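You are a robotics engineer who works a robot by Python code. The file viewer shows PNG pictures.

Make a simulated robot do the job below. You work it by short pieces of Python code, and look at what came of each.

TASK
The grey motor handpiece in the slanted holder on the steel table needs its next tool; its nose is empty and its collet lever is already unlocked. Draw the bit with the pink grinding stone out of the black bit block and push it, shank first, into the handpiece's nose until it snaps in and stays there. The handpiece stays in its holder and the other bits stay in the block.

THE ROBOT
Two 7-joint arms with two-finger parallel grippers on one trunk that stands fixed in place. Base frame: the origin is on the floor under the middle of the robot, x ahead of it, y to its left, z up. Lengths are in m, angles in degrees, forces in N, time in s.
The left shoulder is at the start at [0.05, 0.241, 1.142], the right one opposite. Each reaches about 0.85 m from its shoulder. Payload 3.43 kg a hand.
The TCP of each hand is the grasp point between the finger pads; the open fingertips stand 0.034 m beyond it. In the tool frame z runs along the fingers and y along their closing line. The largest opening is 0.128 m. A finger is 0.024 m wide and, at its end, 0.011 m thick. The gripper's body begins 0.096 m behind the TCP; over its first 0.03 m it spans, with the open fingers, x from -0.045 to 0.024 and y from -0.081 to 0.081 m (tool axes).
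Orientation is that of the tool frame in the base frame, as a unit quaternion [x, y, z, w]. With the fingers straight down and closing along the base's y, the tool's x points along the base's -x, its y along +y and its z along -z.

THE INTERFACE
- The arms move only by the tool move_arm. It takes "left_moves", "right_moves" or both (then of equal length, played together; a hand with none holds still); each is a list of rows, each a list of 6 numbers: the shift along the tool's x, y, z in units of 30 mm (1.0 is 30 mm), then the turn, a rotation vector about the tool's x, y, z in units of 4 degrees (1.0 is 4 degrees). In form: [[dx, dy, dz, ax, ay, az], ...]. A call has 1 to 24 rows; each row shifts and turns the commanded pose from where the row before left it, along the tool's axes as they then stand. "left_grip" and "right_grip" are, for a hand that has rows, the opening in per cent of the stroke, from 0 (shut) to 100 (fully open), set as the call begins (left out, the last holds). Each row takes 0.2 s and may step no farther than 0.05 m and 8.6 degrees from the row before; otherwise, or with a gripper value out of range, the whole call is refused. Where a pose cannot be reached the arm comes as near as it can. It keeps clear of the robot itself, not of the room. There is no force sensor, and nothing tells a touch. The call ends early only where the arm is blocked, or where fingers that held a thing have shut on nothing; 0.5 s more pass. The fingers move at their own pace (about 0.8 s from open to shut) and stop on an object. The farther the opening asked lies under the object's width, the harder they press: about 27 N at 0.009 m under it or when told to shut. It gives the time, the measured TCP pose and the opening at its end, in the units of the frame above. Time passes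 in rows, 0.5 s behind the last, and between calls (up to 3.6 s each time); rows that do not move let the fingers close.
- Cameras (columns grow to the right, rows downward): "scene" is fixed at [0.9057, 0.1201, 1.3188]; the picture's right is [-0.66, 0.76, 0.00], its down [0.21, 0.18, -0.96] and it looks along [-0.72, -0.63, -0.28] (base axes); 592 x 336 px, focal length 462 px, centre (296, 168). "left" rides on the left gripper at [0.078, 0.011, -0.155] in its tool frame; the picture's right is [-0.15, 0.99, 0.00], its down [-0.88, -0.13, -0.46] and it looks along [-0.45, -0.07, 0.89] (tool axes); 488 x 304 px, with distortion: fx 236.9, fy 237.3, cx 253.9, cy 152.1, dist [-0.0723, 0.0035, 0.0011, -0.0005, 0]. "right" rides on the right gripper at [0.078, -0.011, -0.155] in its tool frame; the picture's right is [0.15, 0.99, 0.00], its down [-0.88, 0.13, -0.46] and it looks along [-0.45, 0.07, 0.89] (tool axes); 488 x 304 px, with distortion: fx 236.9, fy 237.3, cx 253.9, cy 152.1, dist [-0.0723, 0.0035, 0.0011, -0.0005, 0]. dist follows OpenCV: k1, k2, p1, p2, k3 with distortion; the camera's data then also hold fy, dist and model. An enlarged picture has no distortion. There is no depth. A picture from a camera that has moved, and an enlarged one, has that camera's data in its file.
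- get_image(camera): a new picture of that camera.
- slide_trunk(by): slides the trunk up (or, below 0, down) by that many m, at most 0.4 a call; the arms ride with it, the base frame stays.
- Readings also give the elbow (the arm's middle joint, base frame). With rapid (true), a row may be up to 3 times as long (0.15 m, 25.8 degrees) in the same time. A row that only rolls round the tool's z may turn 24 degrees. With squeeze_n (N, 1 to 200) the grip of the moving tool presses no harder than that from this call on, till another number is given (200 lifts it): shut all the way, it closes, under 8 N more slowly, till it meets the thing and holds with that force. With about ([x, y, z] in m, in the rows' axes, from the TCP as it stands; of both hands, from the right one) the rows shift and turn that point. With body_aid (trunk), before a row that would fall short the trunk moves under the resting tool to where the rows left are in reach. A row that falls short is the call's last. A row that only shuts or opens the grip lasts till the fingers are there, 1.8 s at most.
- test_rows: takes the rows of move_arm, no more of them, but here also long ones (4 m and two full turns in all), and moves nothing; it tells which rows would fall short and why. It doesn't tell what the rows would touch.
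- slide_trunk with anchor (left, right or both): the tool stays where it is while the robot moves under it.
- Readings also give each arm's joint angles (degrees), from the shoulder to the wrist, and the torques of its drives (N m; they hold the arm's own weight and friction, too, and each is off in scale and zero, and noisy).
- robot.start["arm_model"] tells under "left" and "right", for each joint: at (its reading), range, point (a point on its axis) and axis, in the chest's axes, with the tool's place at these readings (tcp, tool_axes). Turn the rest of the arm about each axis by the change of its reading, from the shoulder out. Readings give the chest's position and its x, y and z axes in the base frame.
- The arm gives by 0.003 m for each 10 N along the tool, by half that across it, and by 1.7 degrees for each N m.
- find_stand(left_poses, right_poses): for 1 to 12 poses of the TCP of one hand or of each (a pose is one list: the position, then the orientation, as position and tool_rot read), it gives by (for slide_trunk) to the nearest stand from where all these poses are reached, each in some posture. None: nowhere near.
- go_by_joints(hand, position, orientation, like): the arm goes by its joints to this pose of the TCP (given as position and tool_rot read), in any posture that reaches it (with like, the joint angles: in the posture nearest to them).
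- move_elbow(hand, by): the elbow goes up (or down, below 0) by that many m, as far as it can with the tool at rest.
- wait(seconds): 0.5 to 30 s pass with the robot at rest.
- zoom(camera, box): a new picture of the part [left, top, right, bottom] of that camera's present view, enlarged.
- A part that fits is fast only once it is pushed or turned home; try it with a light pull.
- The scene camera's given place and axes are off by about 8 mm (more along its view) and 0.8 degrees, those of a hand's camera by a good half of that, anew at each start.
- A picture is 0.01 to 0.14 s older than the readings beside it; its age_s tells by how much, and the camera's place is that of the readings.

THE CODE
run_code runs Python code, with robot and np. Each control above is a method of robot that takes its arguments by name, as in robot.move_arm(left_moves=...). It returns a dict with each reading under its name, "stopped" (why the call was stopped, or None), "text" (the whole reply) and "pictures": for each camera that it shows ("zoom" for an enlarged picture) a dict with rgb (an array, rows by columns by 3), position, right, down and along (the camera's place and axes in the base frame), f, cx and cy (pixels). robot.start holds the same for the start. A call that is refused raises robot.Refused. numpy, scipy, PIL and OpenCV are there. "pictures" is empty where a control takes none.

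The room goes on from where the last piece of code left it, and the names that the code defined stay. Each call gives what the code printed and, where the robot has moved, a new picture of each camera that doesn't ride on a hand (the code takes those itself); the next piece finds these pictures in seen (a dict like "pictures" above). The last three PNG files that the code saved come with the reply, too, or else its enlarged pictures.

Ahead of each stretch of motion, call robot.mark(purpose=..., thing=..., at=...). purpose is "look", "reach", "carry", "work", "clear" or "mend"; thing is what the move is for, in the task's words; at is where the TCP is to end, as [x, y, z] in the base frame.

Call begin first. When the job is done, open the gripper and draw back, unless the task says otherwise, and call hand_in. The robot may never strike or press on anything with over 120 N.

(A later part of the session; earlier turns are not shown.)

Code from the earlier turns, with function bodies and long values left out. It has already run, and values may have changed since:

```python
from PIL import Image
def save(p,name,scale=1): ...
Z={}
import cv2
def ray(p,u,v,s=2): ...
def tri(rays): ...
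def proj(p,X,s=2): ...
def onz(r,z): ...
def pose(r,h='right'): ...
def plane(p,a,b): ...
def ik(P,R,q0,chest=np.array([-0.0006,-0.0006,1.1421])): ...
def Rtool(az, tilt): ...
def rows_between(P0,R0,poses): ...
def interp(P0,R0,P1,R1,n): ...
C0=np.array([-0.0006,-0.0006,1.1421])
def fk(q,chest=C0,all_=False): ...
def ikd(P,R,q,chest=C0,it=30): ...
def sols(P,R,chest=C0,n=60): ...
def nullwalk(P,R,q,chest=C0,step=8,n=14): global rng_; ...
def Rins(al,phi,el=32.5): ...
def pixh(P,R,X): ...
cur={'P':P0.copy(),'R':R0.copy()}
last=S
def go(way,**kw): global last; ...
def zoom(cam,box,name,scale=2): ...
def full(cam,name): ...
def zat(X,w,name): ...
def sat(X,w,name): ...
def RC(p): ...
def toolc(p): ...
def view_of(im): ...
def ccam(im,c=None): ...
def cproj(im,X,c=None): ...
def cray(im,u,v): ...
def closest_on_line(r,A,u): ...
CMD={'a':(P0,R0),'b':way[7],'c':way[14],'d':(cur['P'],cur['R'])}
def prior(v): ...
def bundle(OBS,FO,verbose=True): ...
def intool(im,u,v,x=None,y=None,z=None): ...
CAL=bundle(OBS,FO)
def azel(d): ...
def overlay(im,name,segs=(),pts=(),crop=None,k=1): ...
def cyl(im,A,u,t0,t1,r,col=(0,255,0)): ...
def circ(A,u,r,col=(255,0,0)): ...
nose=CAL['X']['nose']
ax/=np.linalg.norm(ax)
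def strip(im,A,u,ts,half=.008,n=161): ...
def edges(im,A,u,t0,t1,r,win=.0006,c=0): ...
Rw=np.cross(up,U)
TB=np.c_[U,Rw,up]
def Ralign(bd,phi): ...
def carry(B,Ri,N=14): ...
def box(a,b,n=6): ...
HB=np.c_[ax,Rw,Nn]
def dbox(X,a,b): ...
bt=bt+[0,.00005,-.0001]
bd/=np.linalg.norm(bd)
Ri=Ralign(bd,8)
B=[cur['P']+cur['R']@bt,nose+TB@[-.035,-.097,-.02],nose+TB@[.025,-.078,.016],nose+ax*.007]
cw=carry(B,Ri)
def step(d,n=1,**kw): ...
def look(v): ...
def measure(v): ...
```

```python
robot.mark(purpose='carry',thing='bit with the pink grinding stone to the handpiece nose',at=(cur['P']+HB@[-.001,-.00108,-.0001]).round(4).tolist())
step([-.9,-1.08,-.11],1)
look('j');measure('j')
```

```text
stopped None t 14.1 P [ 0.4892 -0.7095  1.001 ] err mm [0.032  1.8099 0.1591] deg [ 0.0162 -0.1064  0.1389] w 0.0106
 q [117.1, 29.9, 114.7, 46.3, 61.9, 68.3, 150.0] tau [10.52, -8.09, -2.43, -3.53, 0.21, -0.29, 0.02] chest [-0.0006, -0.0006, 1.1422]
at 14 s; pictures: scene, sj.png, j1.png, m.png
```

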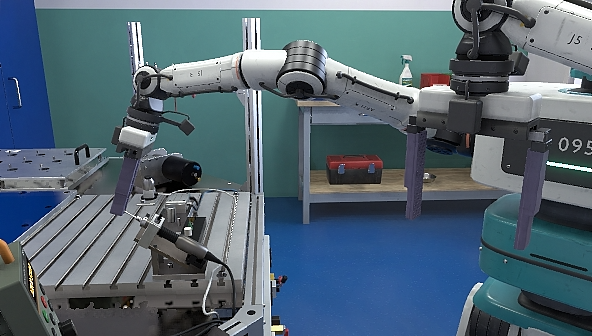

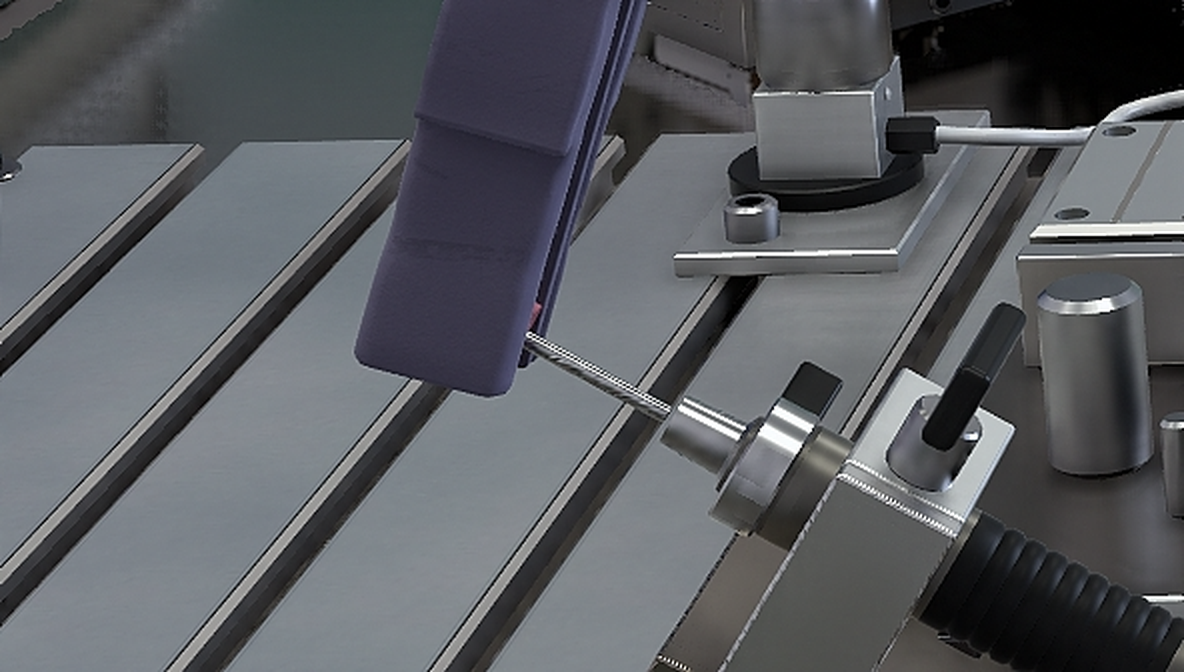

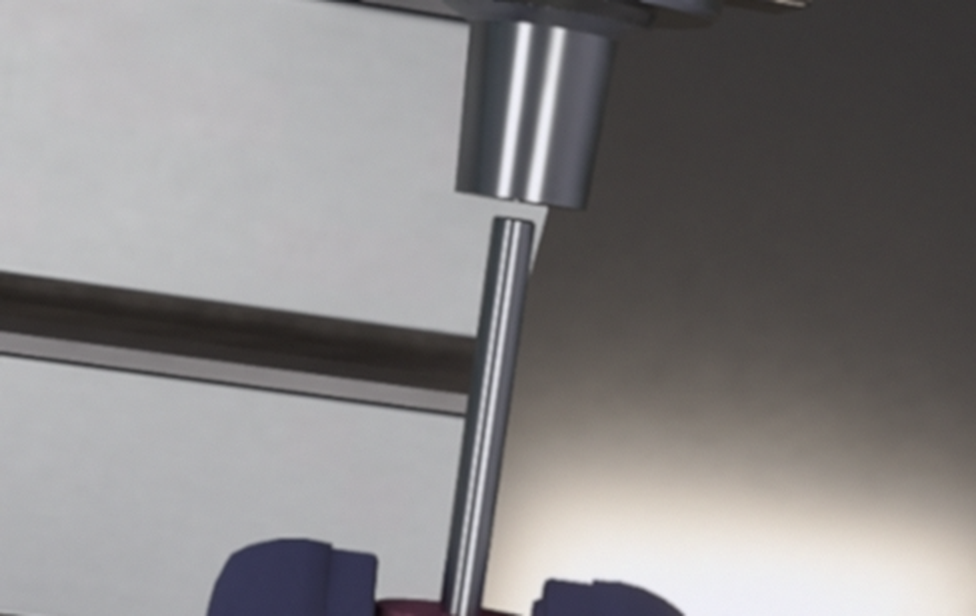

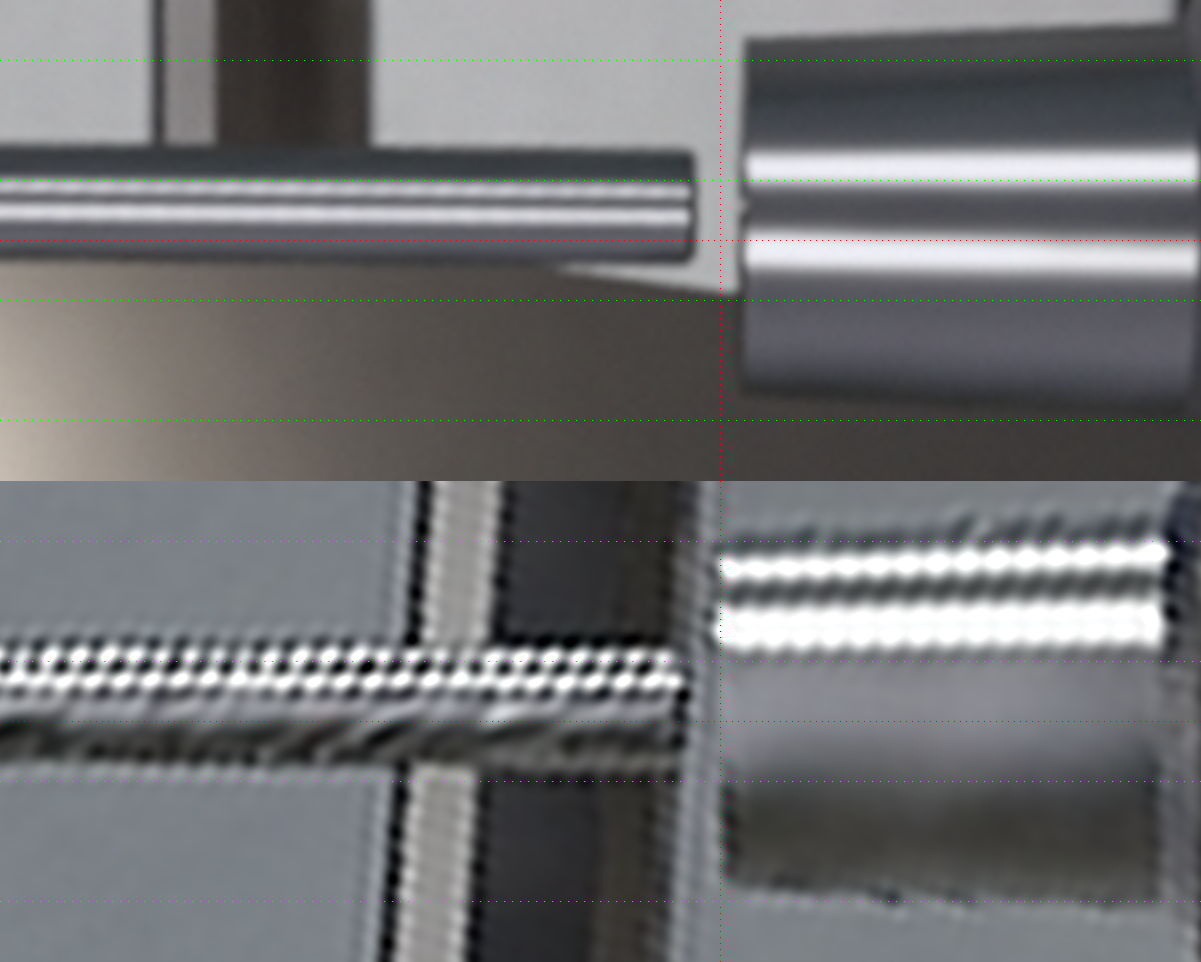

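```python
Pn=cur['P']-ax*.0012  # command at which the tip is level with the nose face
robot.mark(purpose='work',thing='push the bit shank first into the handpiece nose',at=(cur['P']-ax*.005).round(4).tolist())
Pa=cur['P']+HB@[-.001,.0001,-.00015]
go([(Pa,Ri)]+interp(Pa,Ri,Pa-ax*.004,Ri,3))
look('k');measure('k')
```

```text
stopped None t 15.3 P [ 0.4867 -0.7081  0.9979] err mm [ 0.3947  0.2371 -0.1125] deg [ 0.1017 -0.1468  0.2643] w 0.0106
 q [117.6, 29.0, 114.8, 48.8, 62.2, 67.4, 148.7] tau [10.12, -7.6, -3.17, -3.5, 0.07, -0.37, -0.04] chest [-0.0006, -0.0006, 1.1422]
at 15 s; pictures: scene, sk.png, k1.png, m.png
```

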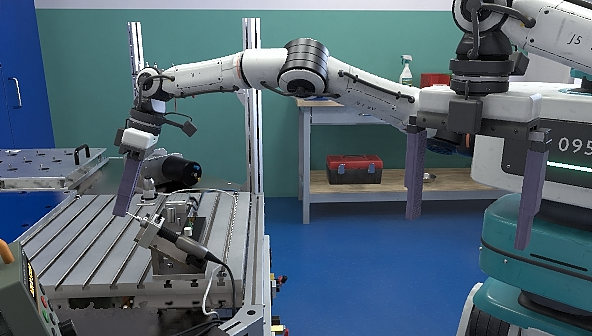

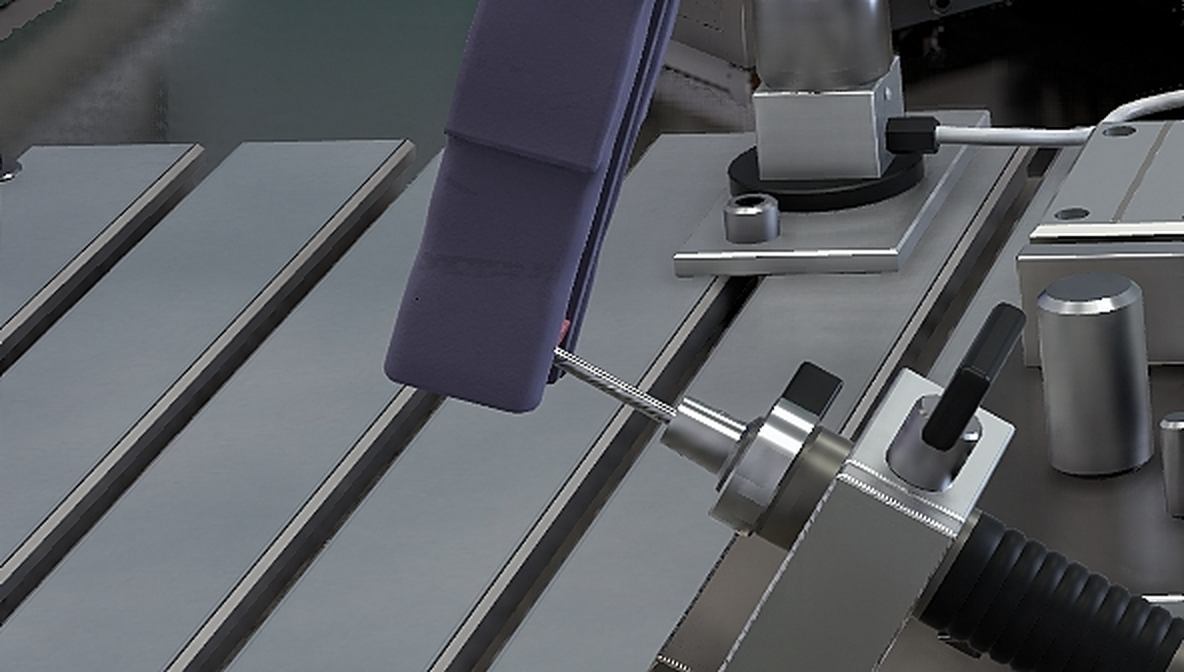

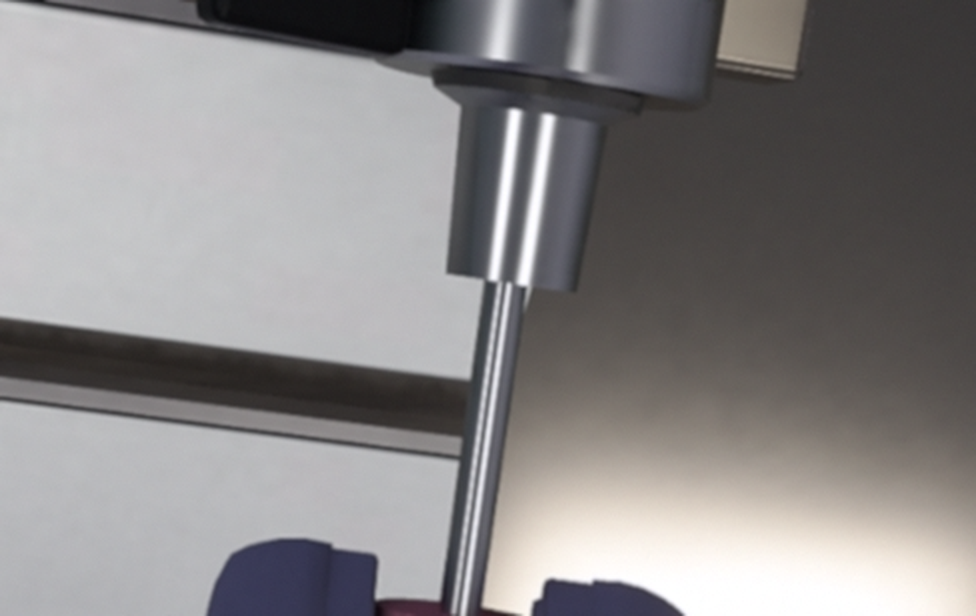

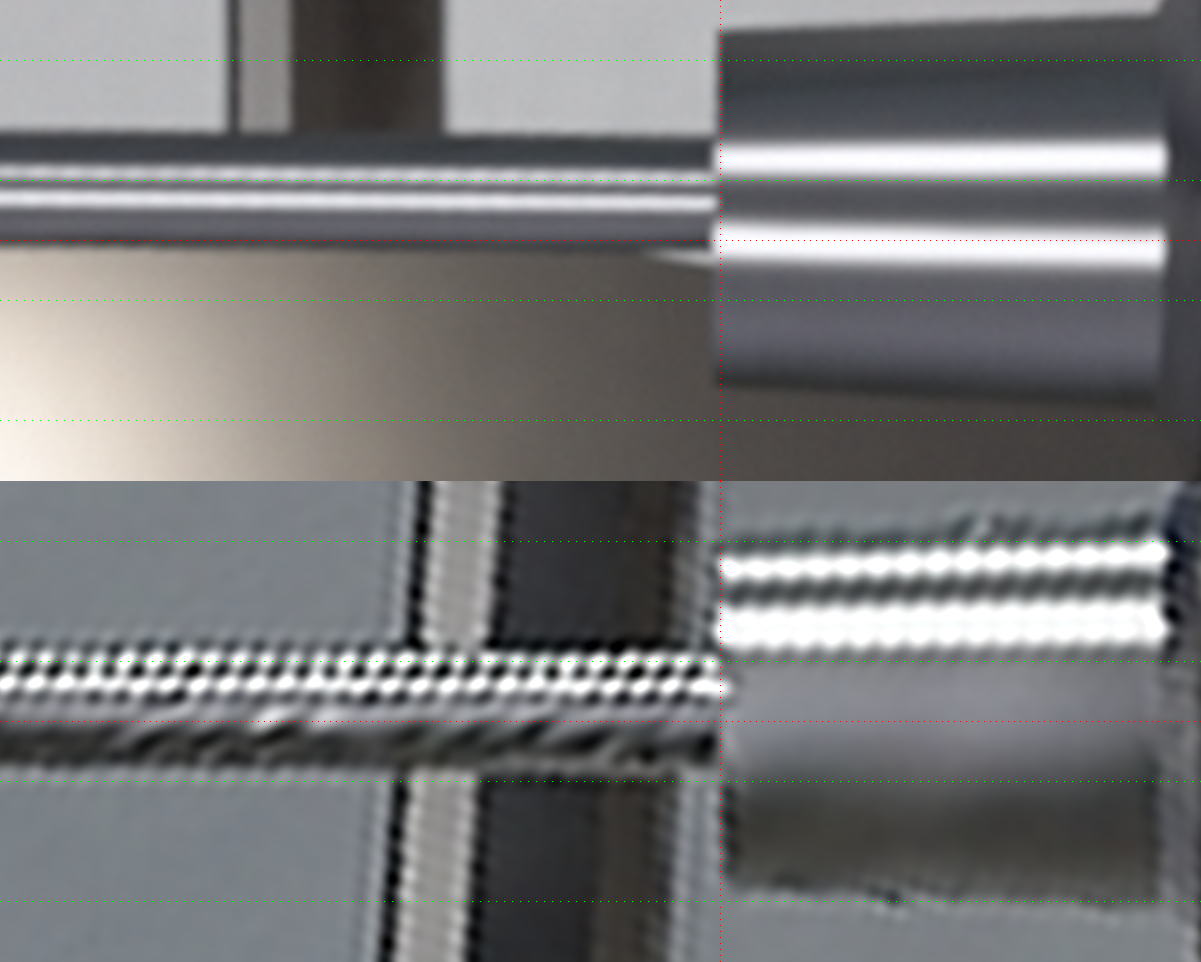

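```python
robot.mark(purpose='work',thing='push the bit shank first into the handpiece nose',at=(cur['P']-ax*.010).round(4).tolist())
step([-10,.2,-.05],5)
def look(v):
    full('right',v+'0');CMD[v]=(cur['P'],cur['R']);zoom('scene',[80,183,179,239],'s'+v);zoom('right',[212,101,294,152],v+'1')
def fshift(v,ref='sj'):
    A=cv2.resize(Z[ref]['rgb'],None,fx=4,fy=4,interpolation=cv2.INTER_CUBIC).astype(np.float32);Bm=cv2.resize(Z['s'+v]['rgb'],None,fx=4,fy=4,interpolation=cv2.INTER_CUBIC).astype(np.float32)
    f=lambda I:cv2.GaussianBlur(np.clip((I[...,2]+I[...,0]-2*I[...,1])/(I.sum(-1)+20)*10,0,1),(0,0),3)
    T=f(A)[400:830,680:1160];m=cv2.matchTemplate(f(Bm),T,cv2.TM_CCOEFF_NORMED);y,x=np.unravel_index(m.argmax(),m.shape);d=np.array([x-680,y-400])/2
    nn=strip(ref,nose,ax,[0])[2];X=nose+ax*.03+Rw*.012
    J=np.c_[cproj(ref,X-ax*.001)-cproj(ref,X),cproj(ref,X+nn*.001)-cproj(ref,X)];s=np.linalg.solve(J,d)
    print('finger depth mm %.2f  across %.2f  commanded depth %.2f'%(s[0]-1.2,s[1],(Pn-cur['P'])@ax*1000))
look('l');measure('l');fshift('k');fshift('l')
```

```text
stopped None t 16.6 P [ 0.4803 -0.7037  0.9947] err mm [-0.1838 -1.4035  2.134 ] deg [ 0.2071 -0.1871  0.2842] w 0.0106
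 q [118.5, 27.5, 115.0, 53.0, 62.7, 65.9, 146.5] tau [10.23, -6.65, -3.36, -3.21, -0.05, -0.35, -0.05] chest [-0.0005, -0.0005, 1.1423]
finger depth mm 4.08  across 0.11  commanded depth 13.80
finger depth mm 12.61  across -0.07  commanded depth 13.80
at 17 s; pictures: scene, sl.png, l1.png, m.png
```

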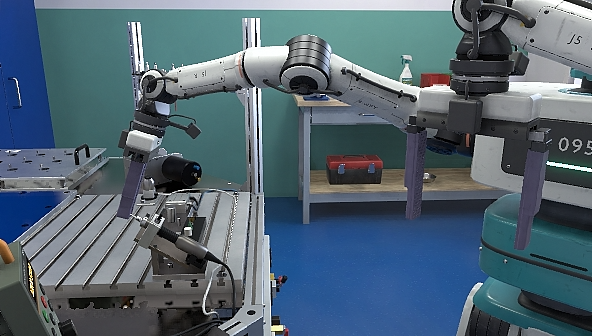

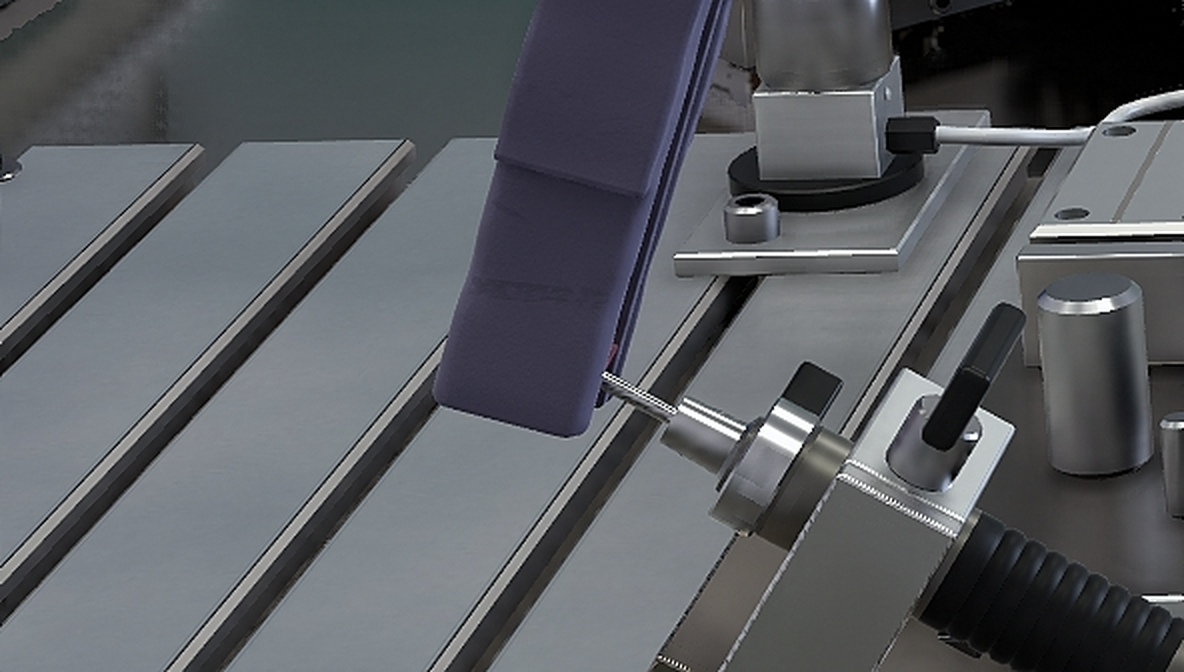

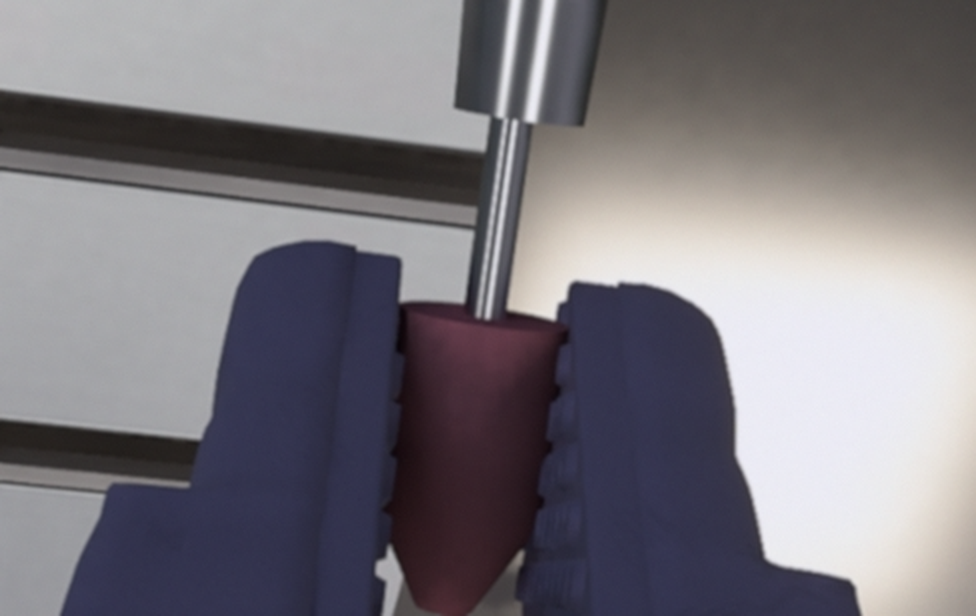

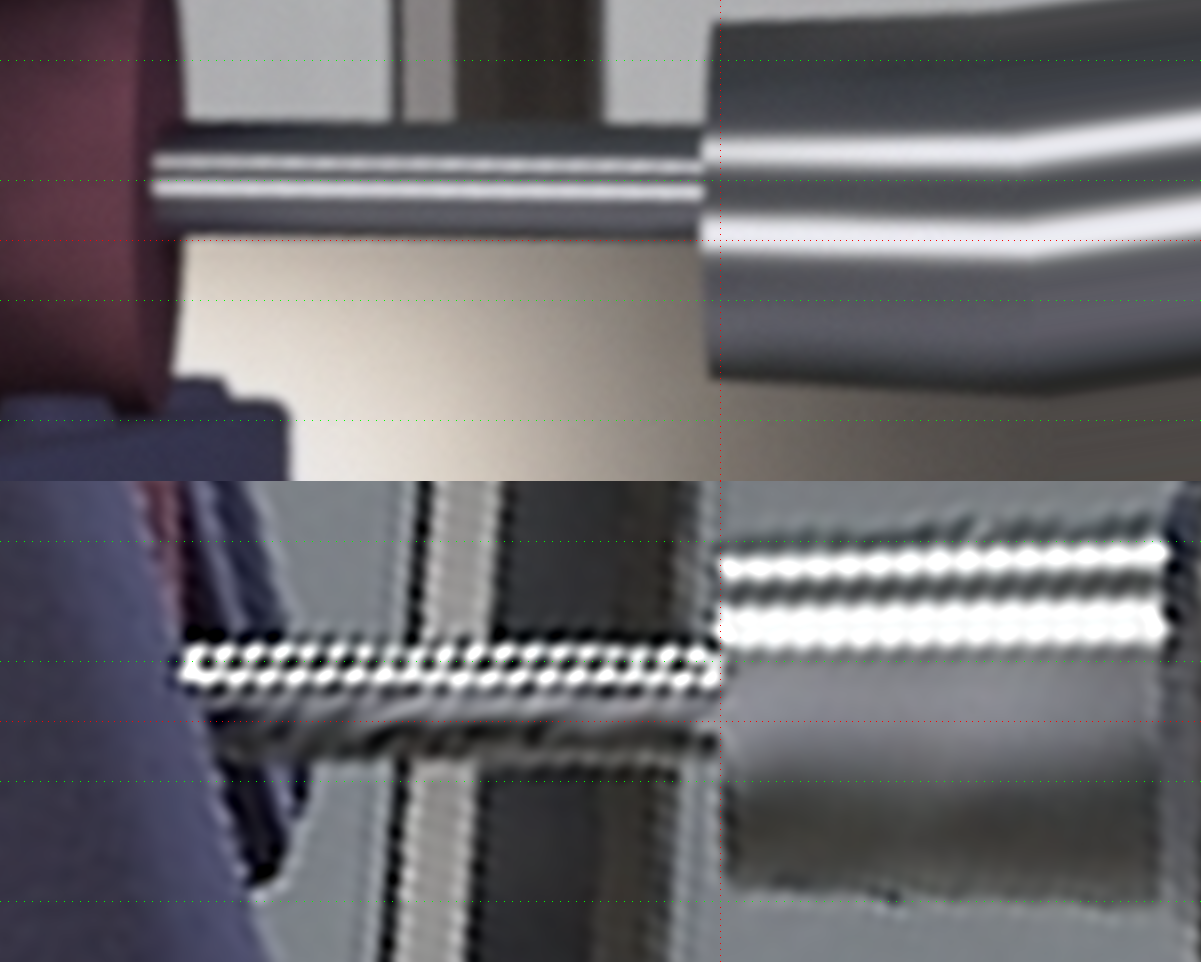

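```python
robot.mark(purpose='work',thing='push the bit into the handpiece nose until it snaps in',at=(cur['P']-ax*.003).round(4).tolist())
step([-3,.3,-.1],3)
look('m');measure('m');fshift('m')
```

```text
stopped None t 17.3 P [ 0.4788 -0.7004  0.993 ] err mm [-0.1388 -0.054   2.1395] deg [-0.4254  0.055   0.1645] w 0.0106
 q [118.5, 26.7, 114.8, 54.1, 62.7, 65.3, 146.2] tau [9.8, -7.72, -2.64, -2.45, 0.18, 0.61, 0.01] chest [-0.0006, -0.0005, 1.1423]
finger depth mm 14.87  across 0.10  commanded depth 16.80
at 17 s; pictures: scene, sm.png, m1.png, m.png
```

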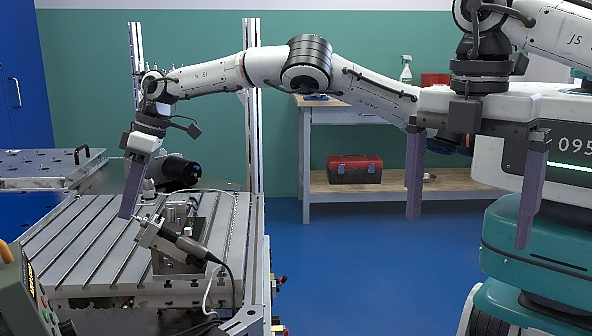

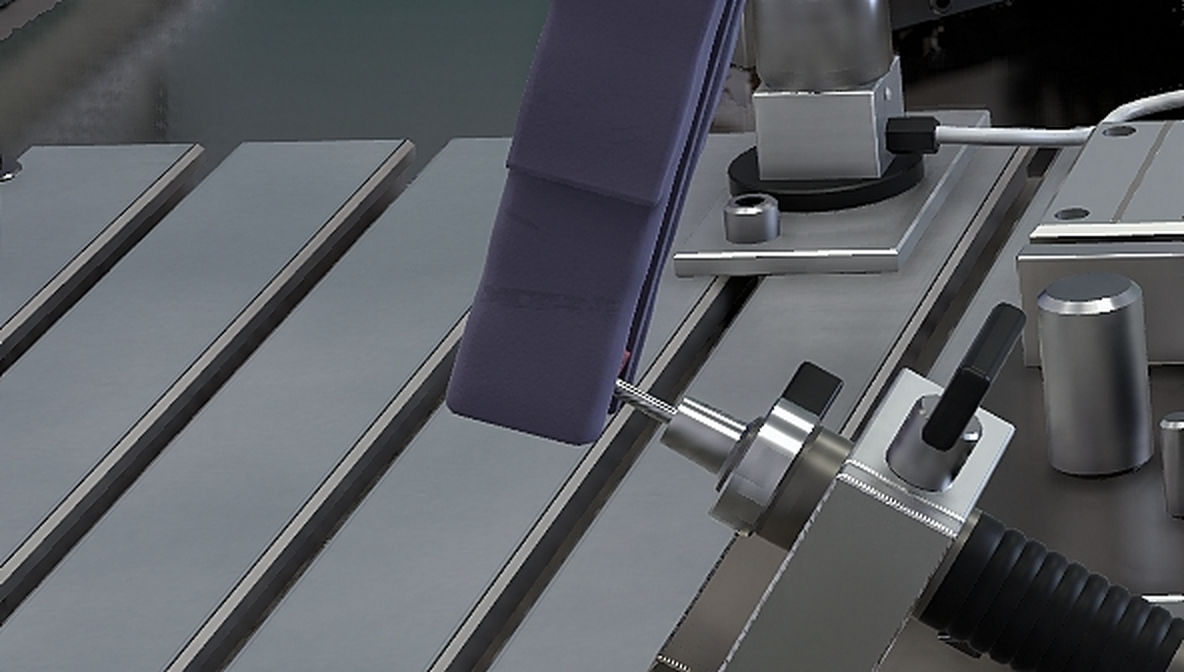

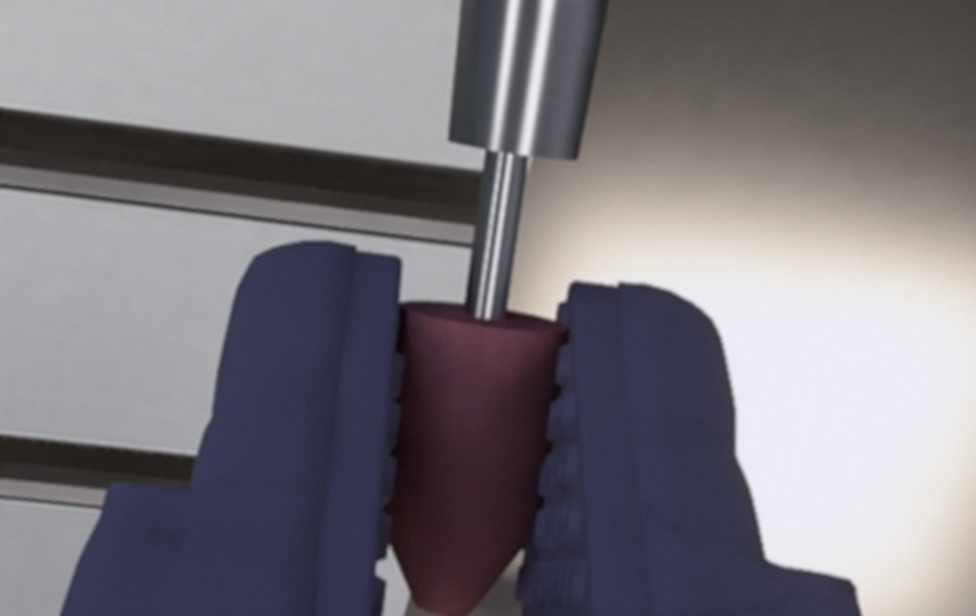

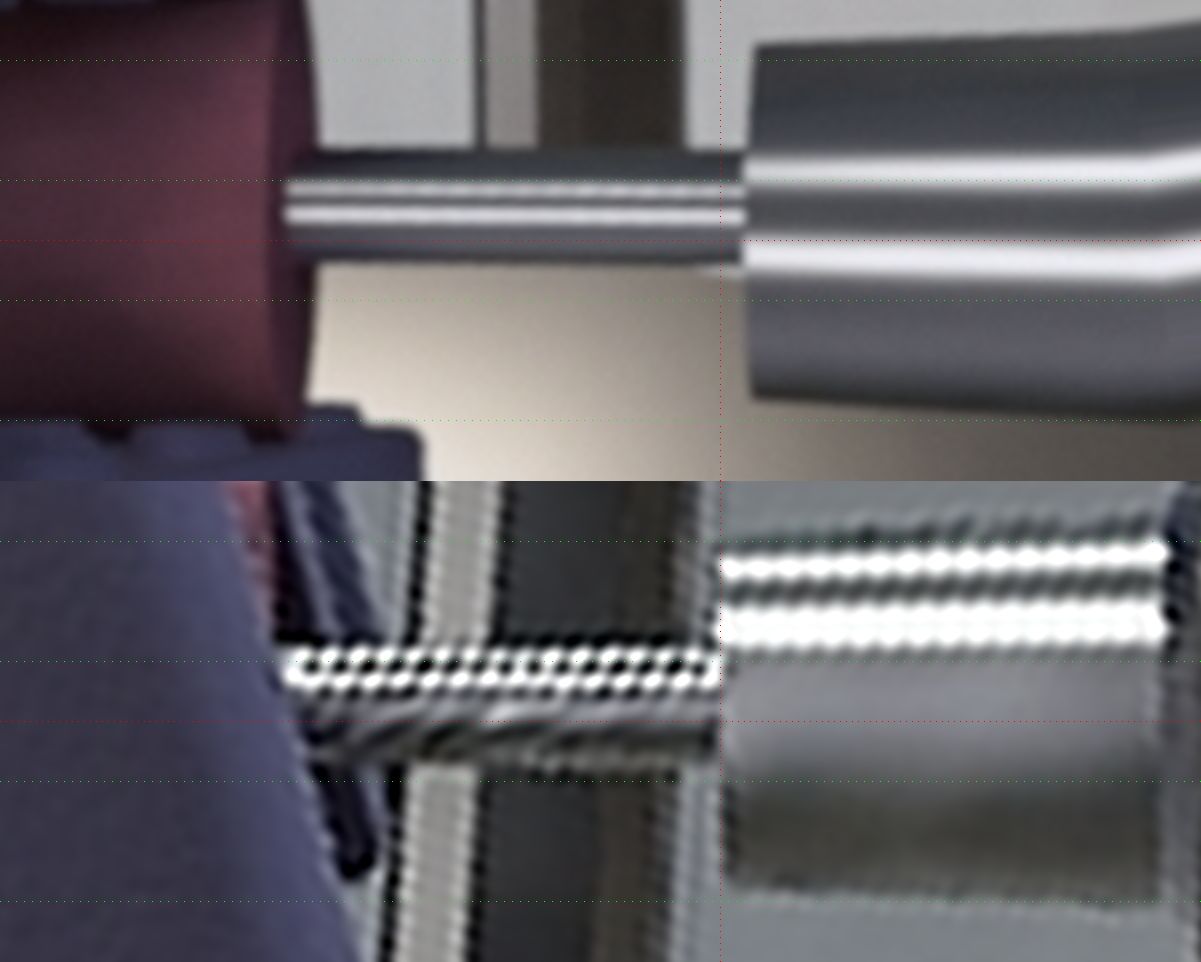

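```python
robot.mark(purpose='work',thing='push the bit into the handpiece nose until it snaps in',at=(cur['P']-ax*.004).round(4).tolist())
step([-4,.15,-.1],3)
look('n');measure('n');fshift('n')
def jt():
    p,r,pts,axs=fk(last['right_joint angles'],C0,True);X=p+r@np.array([.005,0,.025]);print('tau per N of push',np.cross(axs,X-pts)@(-ax))
jt()
```

```text
stopped None t 18.1 P [ 0.48   -0.7017  0.9925] err mm [ 3.3098 -3.7896  3.8854] deg [-0.797  -0.2857  0.1247] w 0.0106
 q [118.9, 26.1, 114.8, 55.5, 63.1, 64.2, 145.4] tau [7.4, -6.32, -1.42, 0.29, -0.95, 3.36, 0.01] chest [-0.0004, -0.0008, 1.1423]
finger depth mm 13.94  across 0.05  commanded depth 20.80
tau per N of push [-0.3385  0.1857  0.1194  0.3605 -0.1292  0.2083 -0.    ]
at 18 s; pictures: scene, sn.png, n1.png, m.png
```

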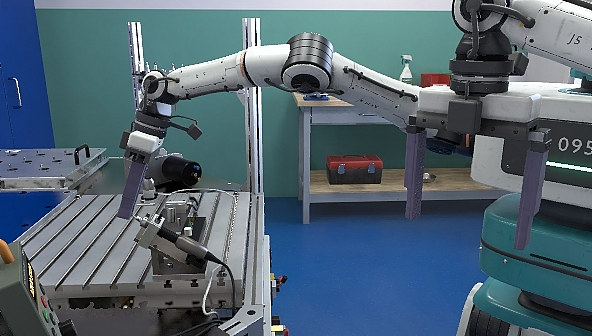

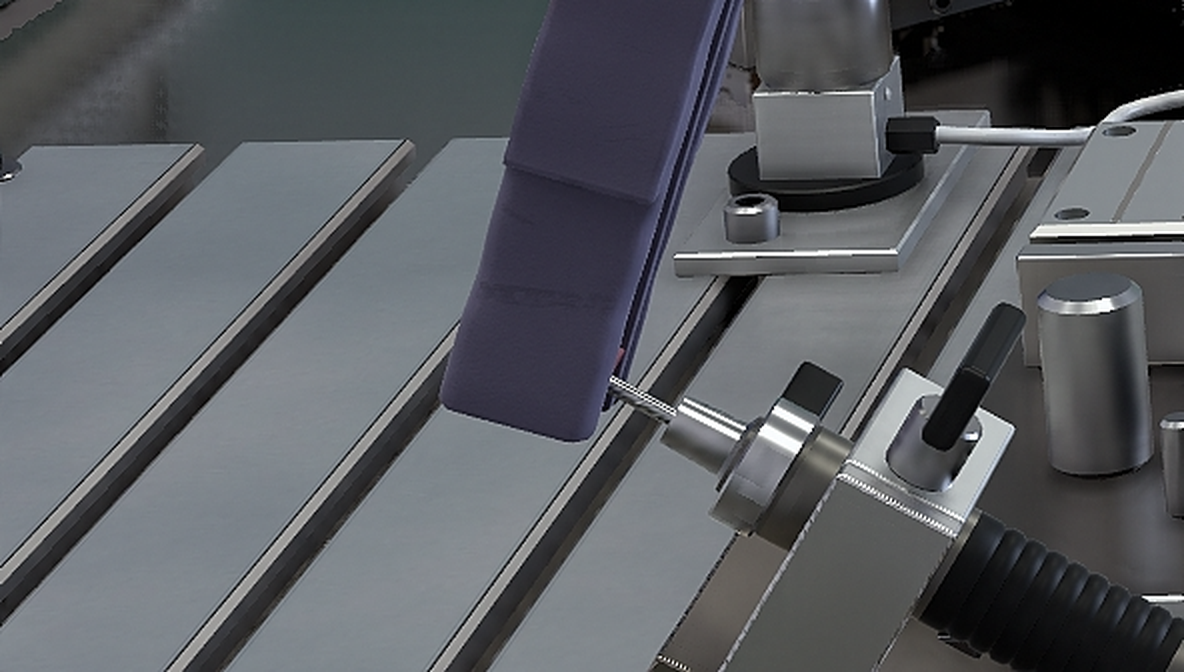

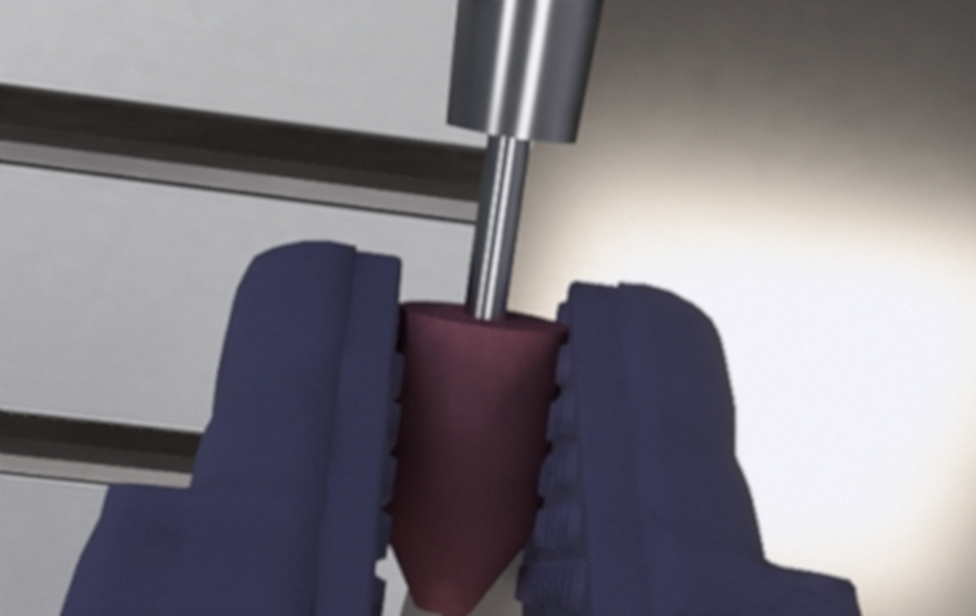

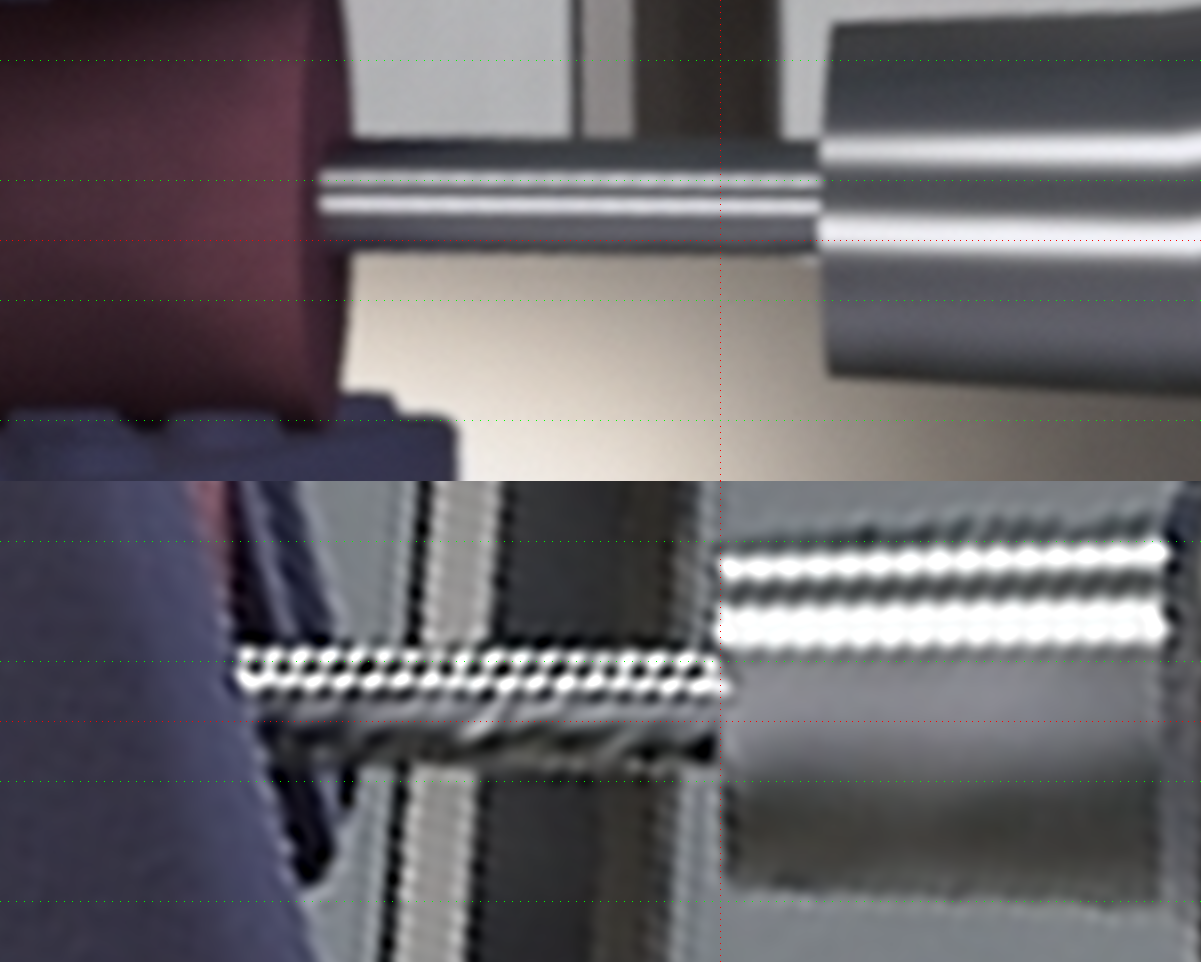

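```python
robot.mark(purpose='work',thing='check the bit in the handpiece nose with a light pull',at=(cur['P']+ax*.009).round(4).tolist())
Pa=cur['P'].copy()
go([(Pa+ax*d,Ri) for d in (.004,.007,.009)])
look('o');measure('o');fshift('o')
```

```text
stopped None t 18.9 P [ 0.4811 -0.7009  0.9928] err mm [-0.9734  2.3361 -0.6786] deg [-0.0731  0.416   0.3499] w 0.0106
 q [118.0, 27.3, 114.7, 52.4, 62.5, 66.3, 147.2] tau [12.15, -8.99, -3.87, -5.46, 0.82, -1.46, 0.07] chest [-0.0008, -0.0005, 1.1421]
finger depth mm 13.55  across 0.45  commanded depth 11.80
at 19 s; pictures: scene, so.png, o1.png, m.png
```

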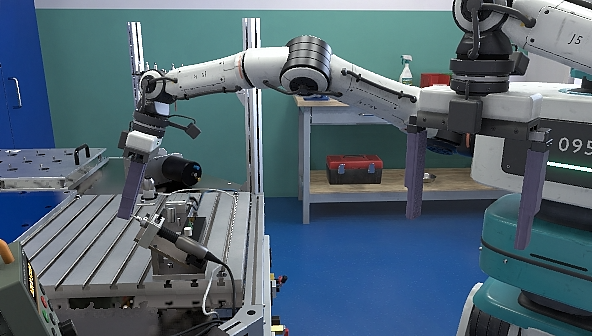

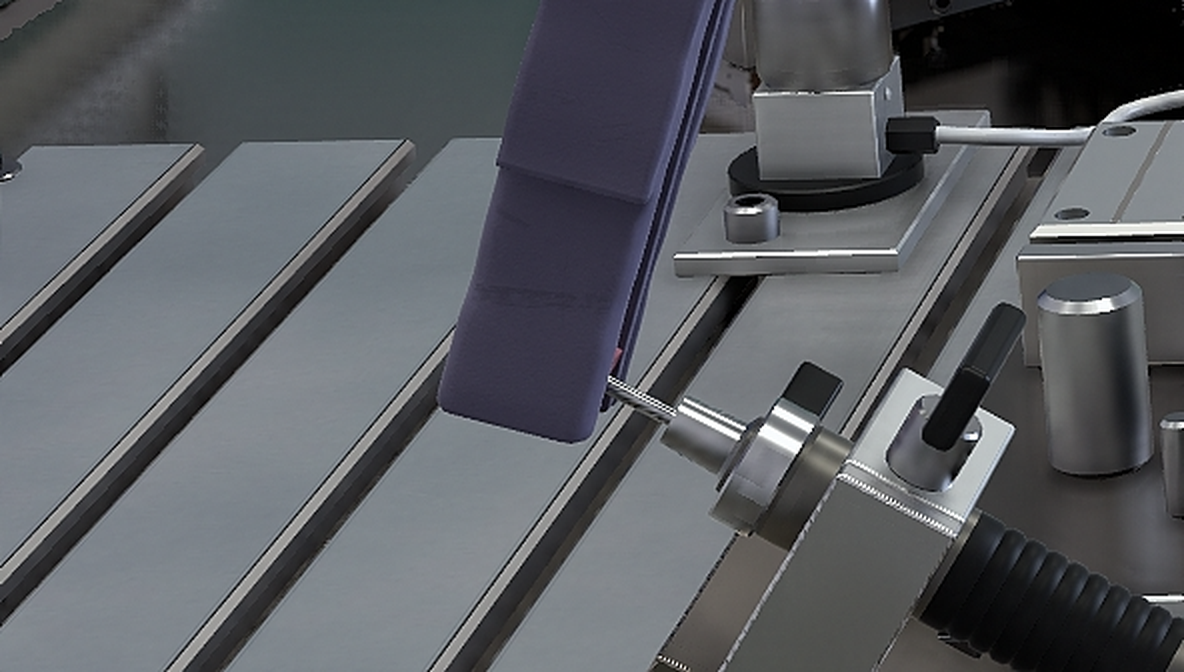

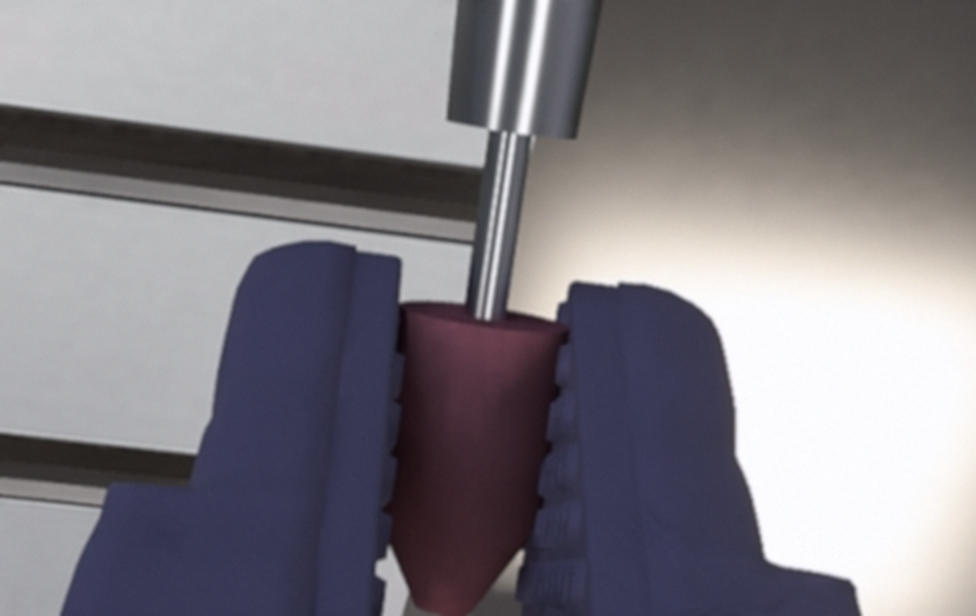

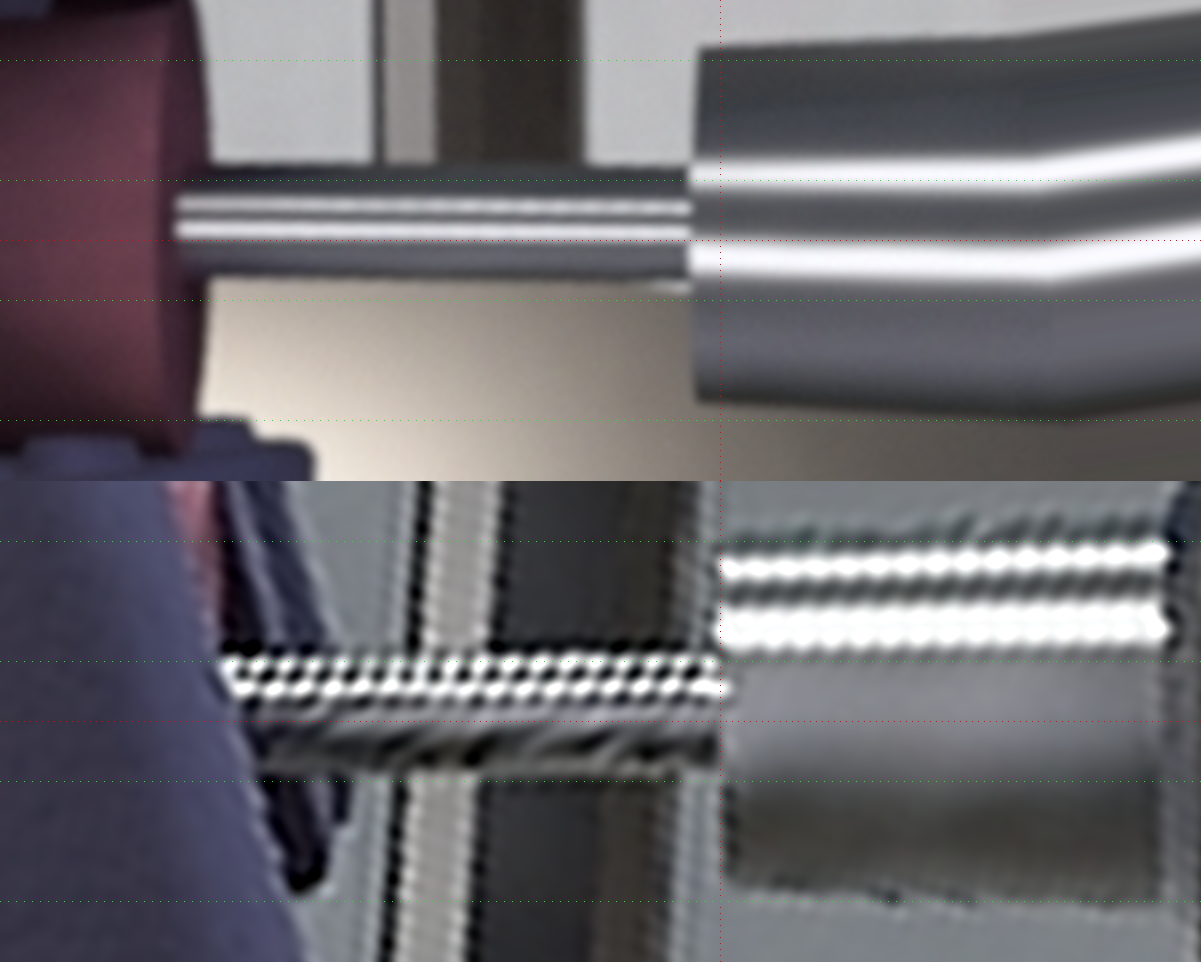

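```python
Pr=cur['P']-ax*.002;Pe=Pr-Ri[:,2]*.10+[0,0,.005]
print(robot.test_rows(right_moves=rows_between(cur['P'],cur['R'],[(Pr,Ri),(Pe,Ri)]))['text'])
robot.mark(purpose='clear',thing='bit with the pink grinding stone in the handpiece nose',at=Pe.round(4).tolist())
r=go([(Pr,Ri),(Pr,Ri)],right_grip=100)
if r['right_gripper_width']>.025:
    go([(Pr+(Pe-Pr)*s,Ri) for s in (.1,.3,.55,.8,1)])
full('right','p0');zoom('scene',[110,190,240,290],'sp');zoom('scene',[100,190,199,246],'sp2')
```

```text
every row is in reach
stopped None t 20.3 P [ 0.4816 -0.7007  0.9927] err mm [0.7229 1.3526 0.3023] deg [0.2227 0.1894 0.3043] w 0.1278
 q [118.1, 27.3, 114.8, 52.7, 62.8, 66.2, 146.9] tau [10.0, -7.82, -3.3, -3.47, 0.15, -0.25, 0.04] chest [-0.0006, -0.0006, 1.1422]
stopped None t 21.9 P [ 0.4485 -0.6893  1.0923] err mm [-0.3888  0.366   0.9698] deg [-0.0085  0.1447  0.1188] w 0.1278
 q [129.9, 22.9, 107.1, 56.1, 57.3, 74.5, 147.3] tau [8.87, -8.55, -3.1, -4.33, 0.2, -0.16, 0.04] chest [-0.0006, -0.0007, 1.1421]
at 22 s; pictures: scene, p0.png, sp.png, sp2.png
```

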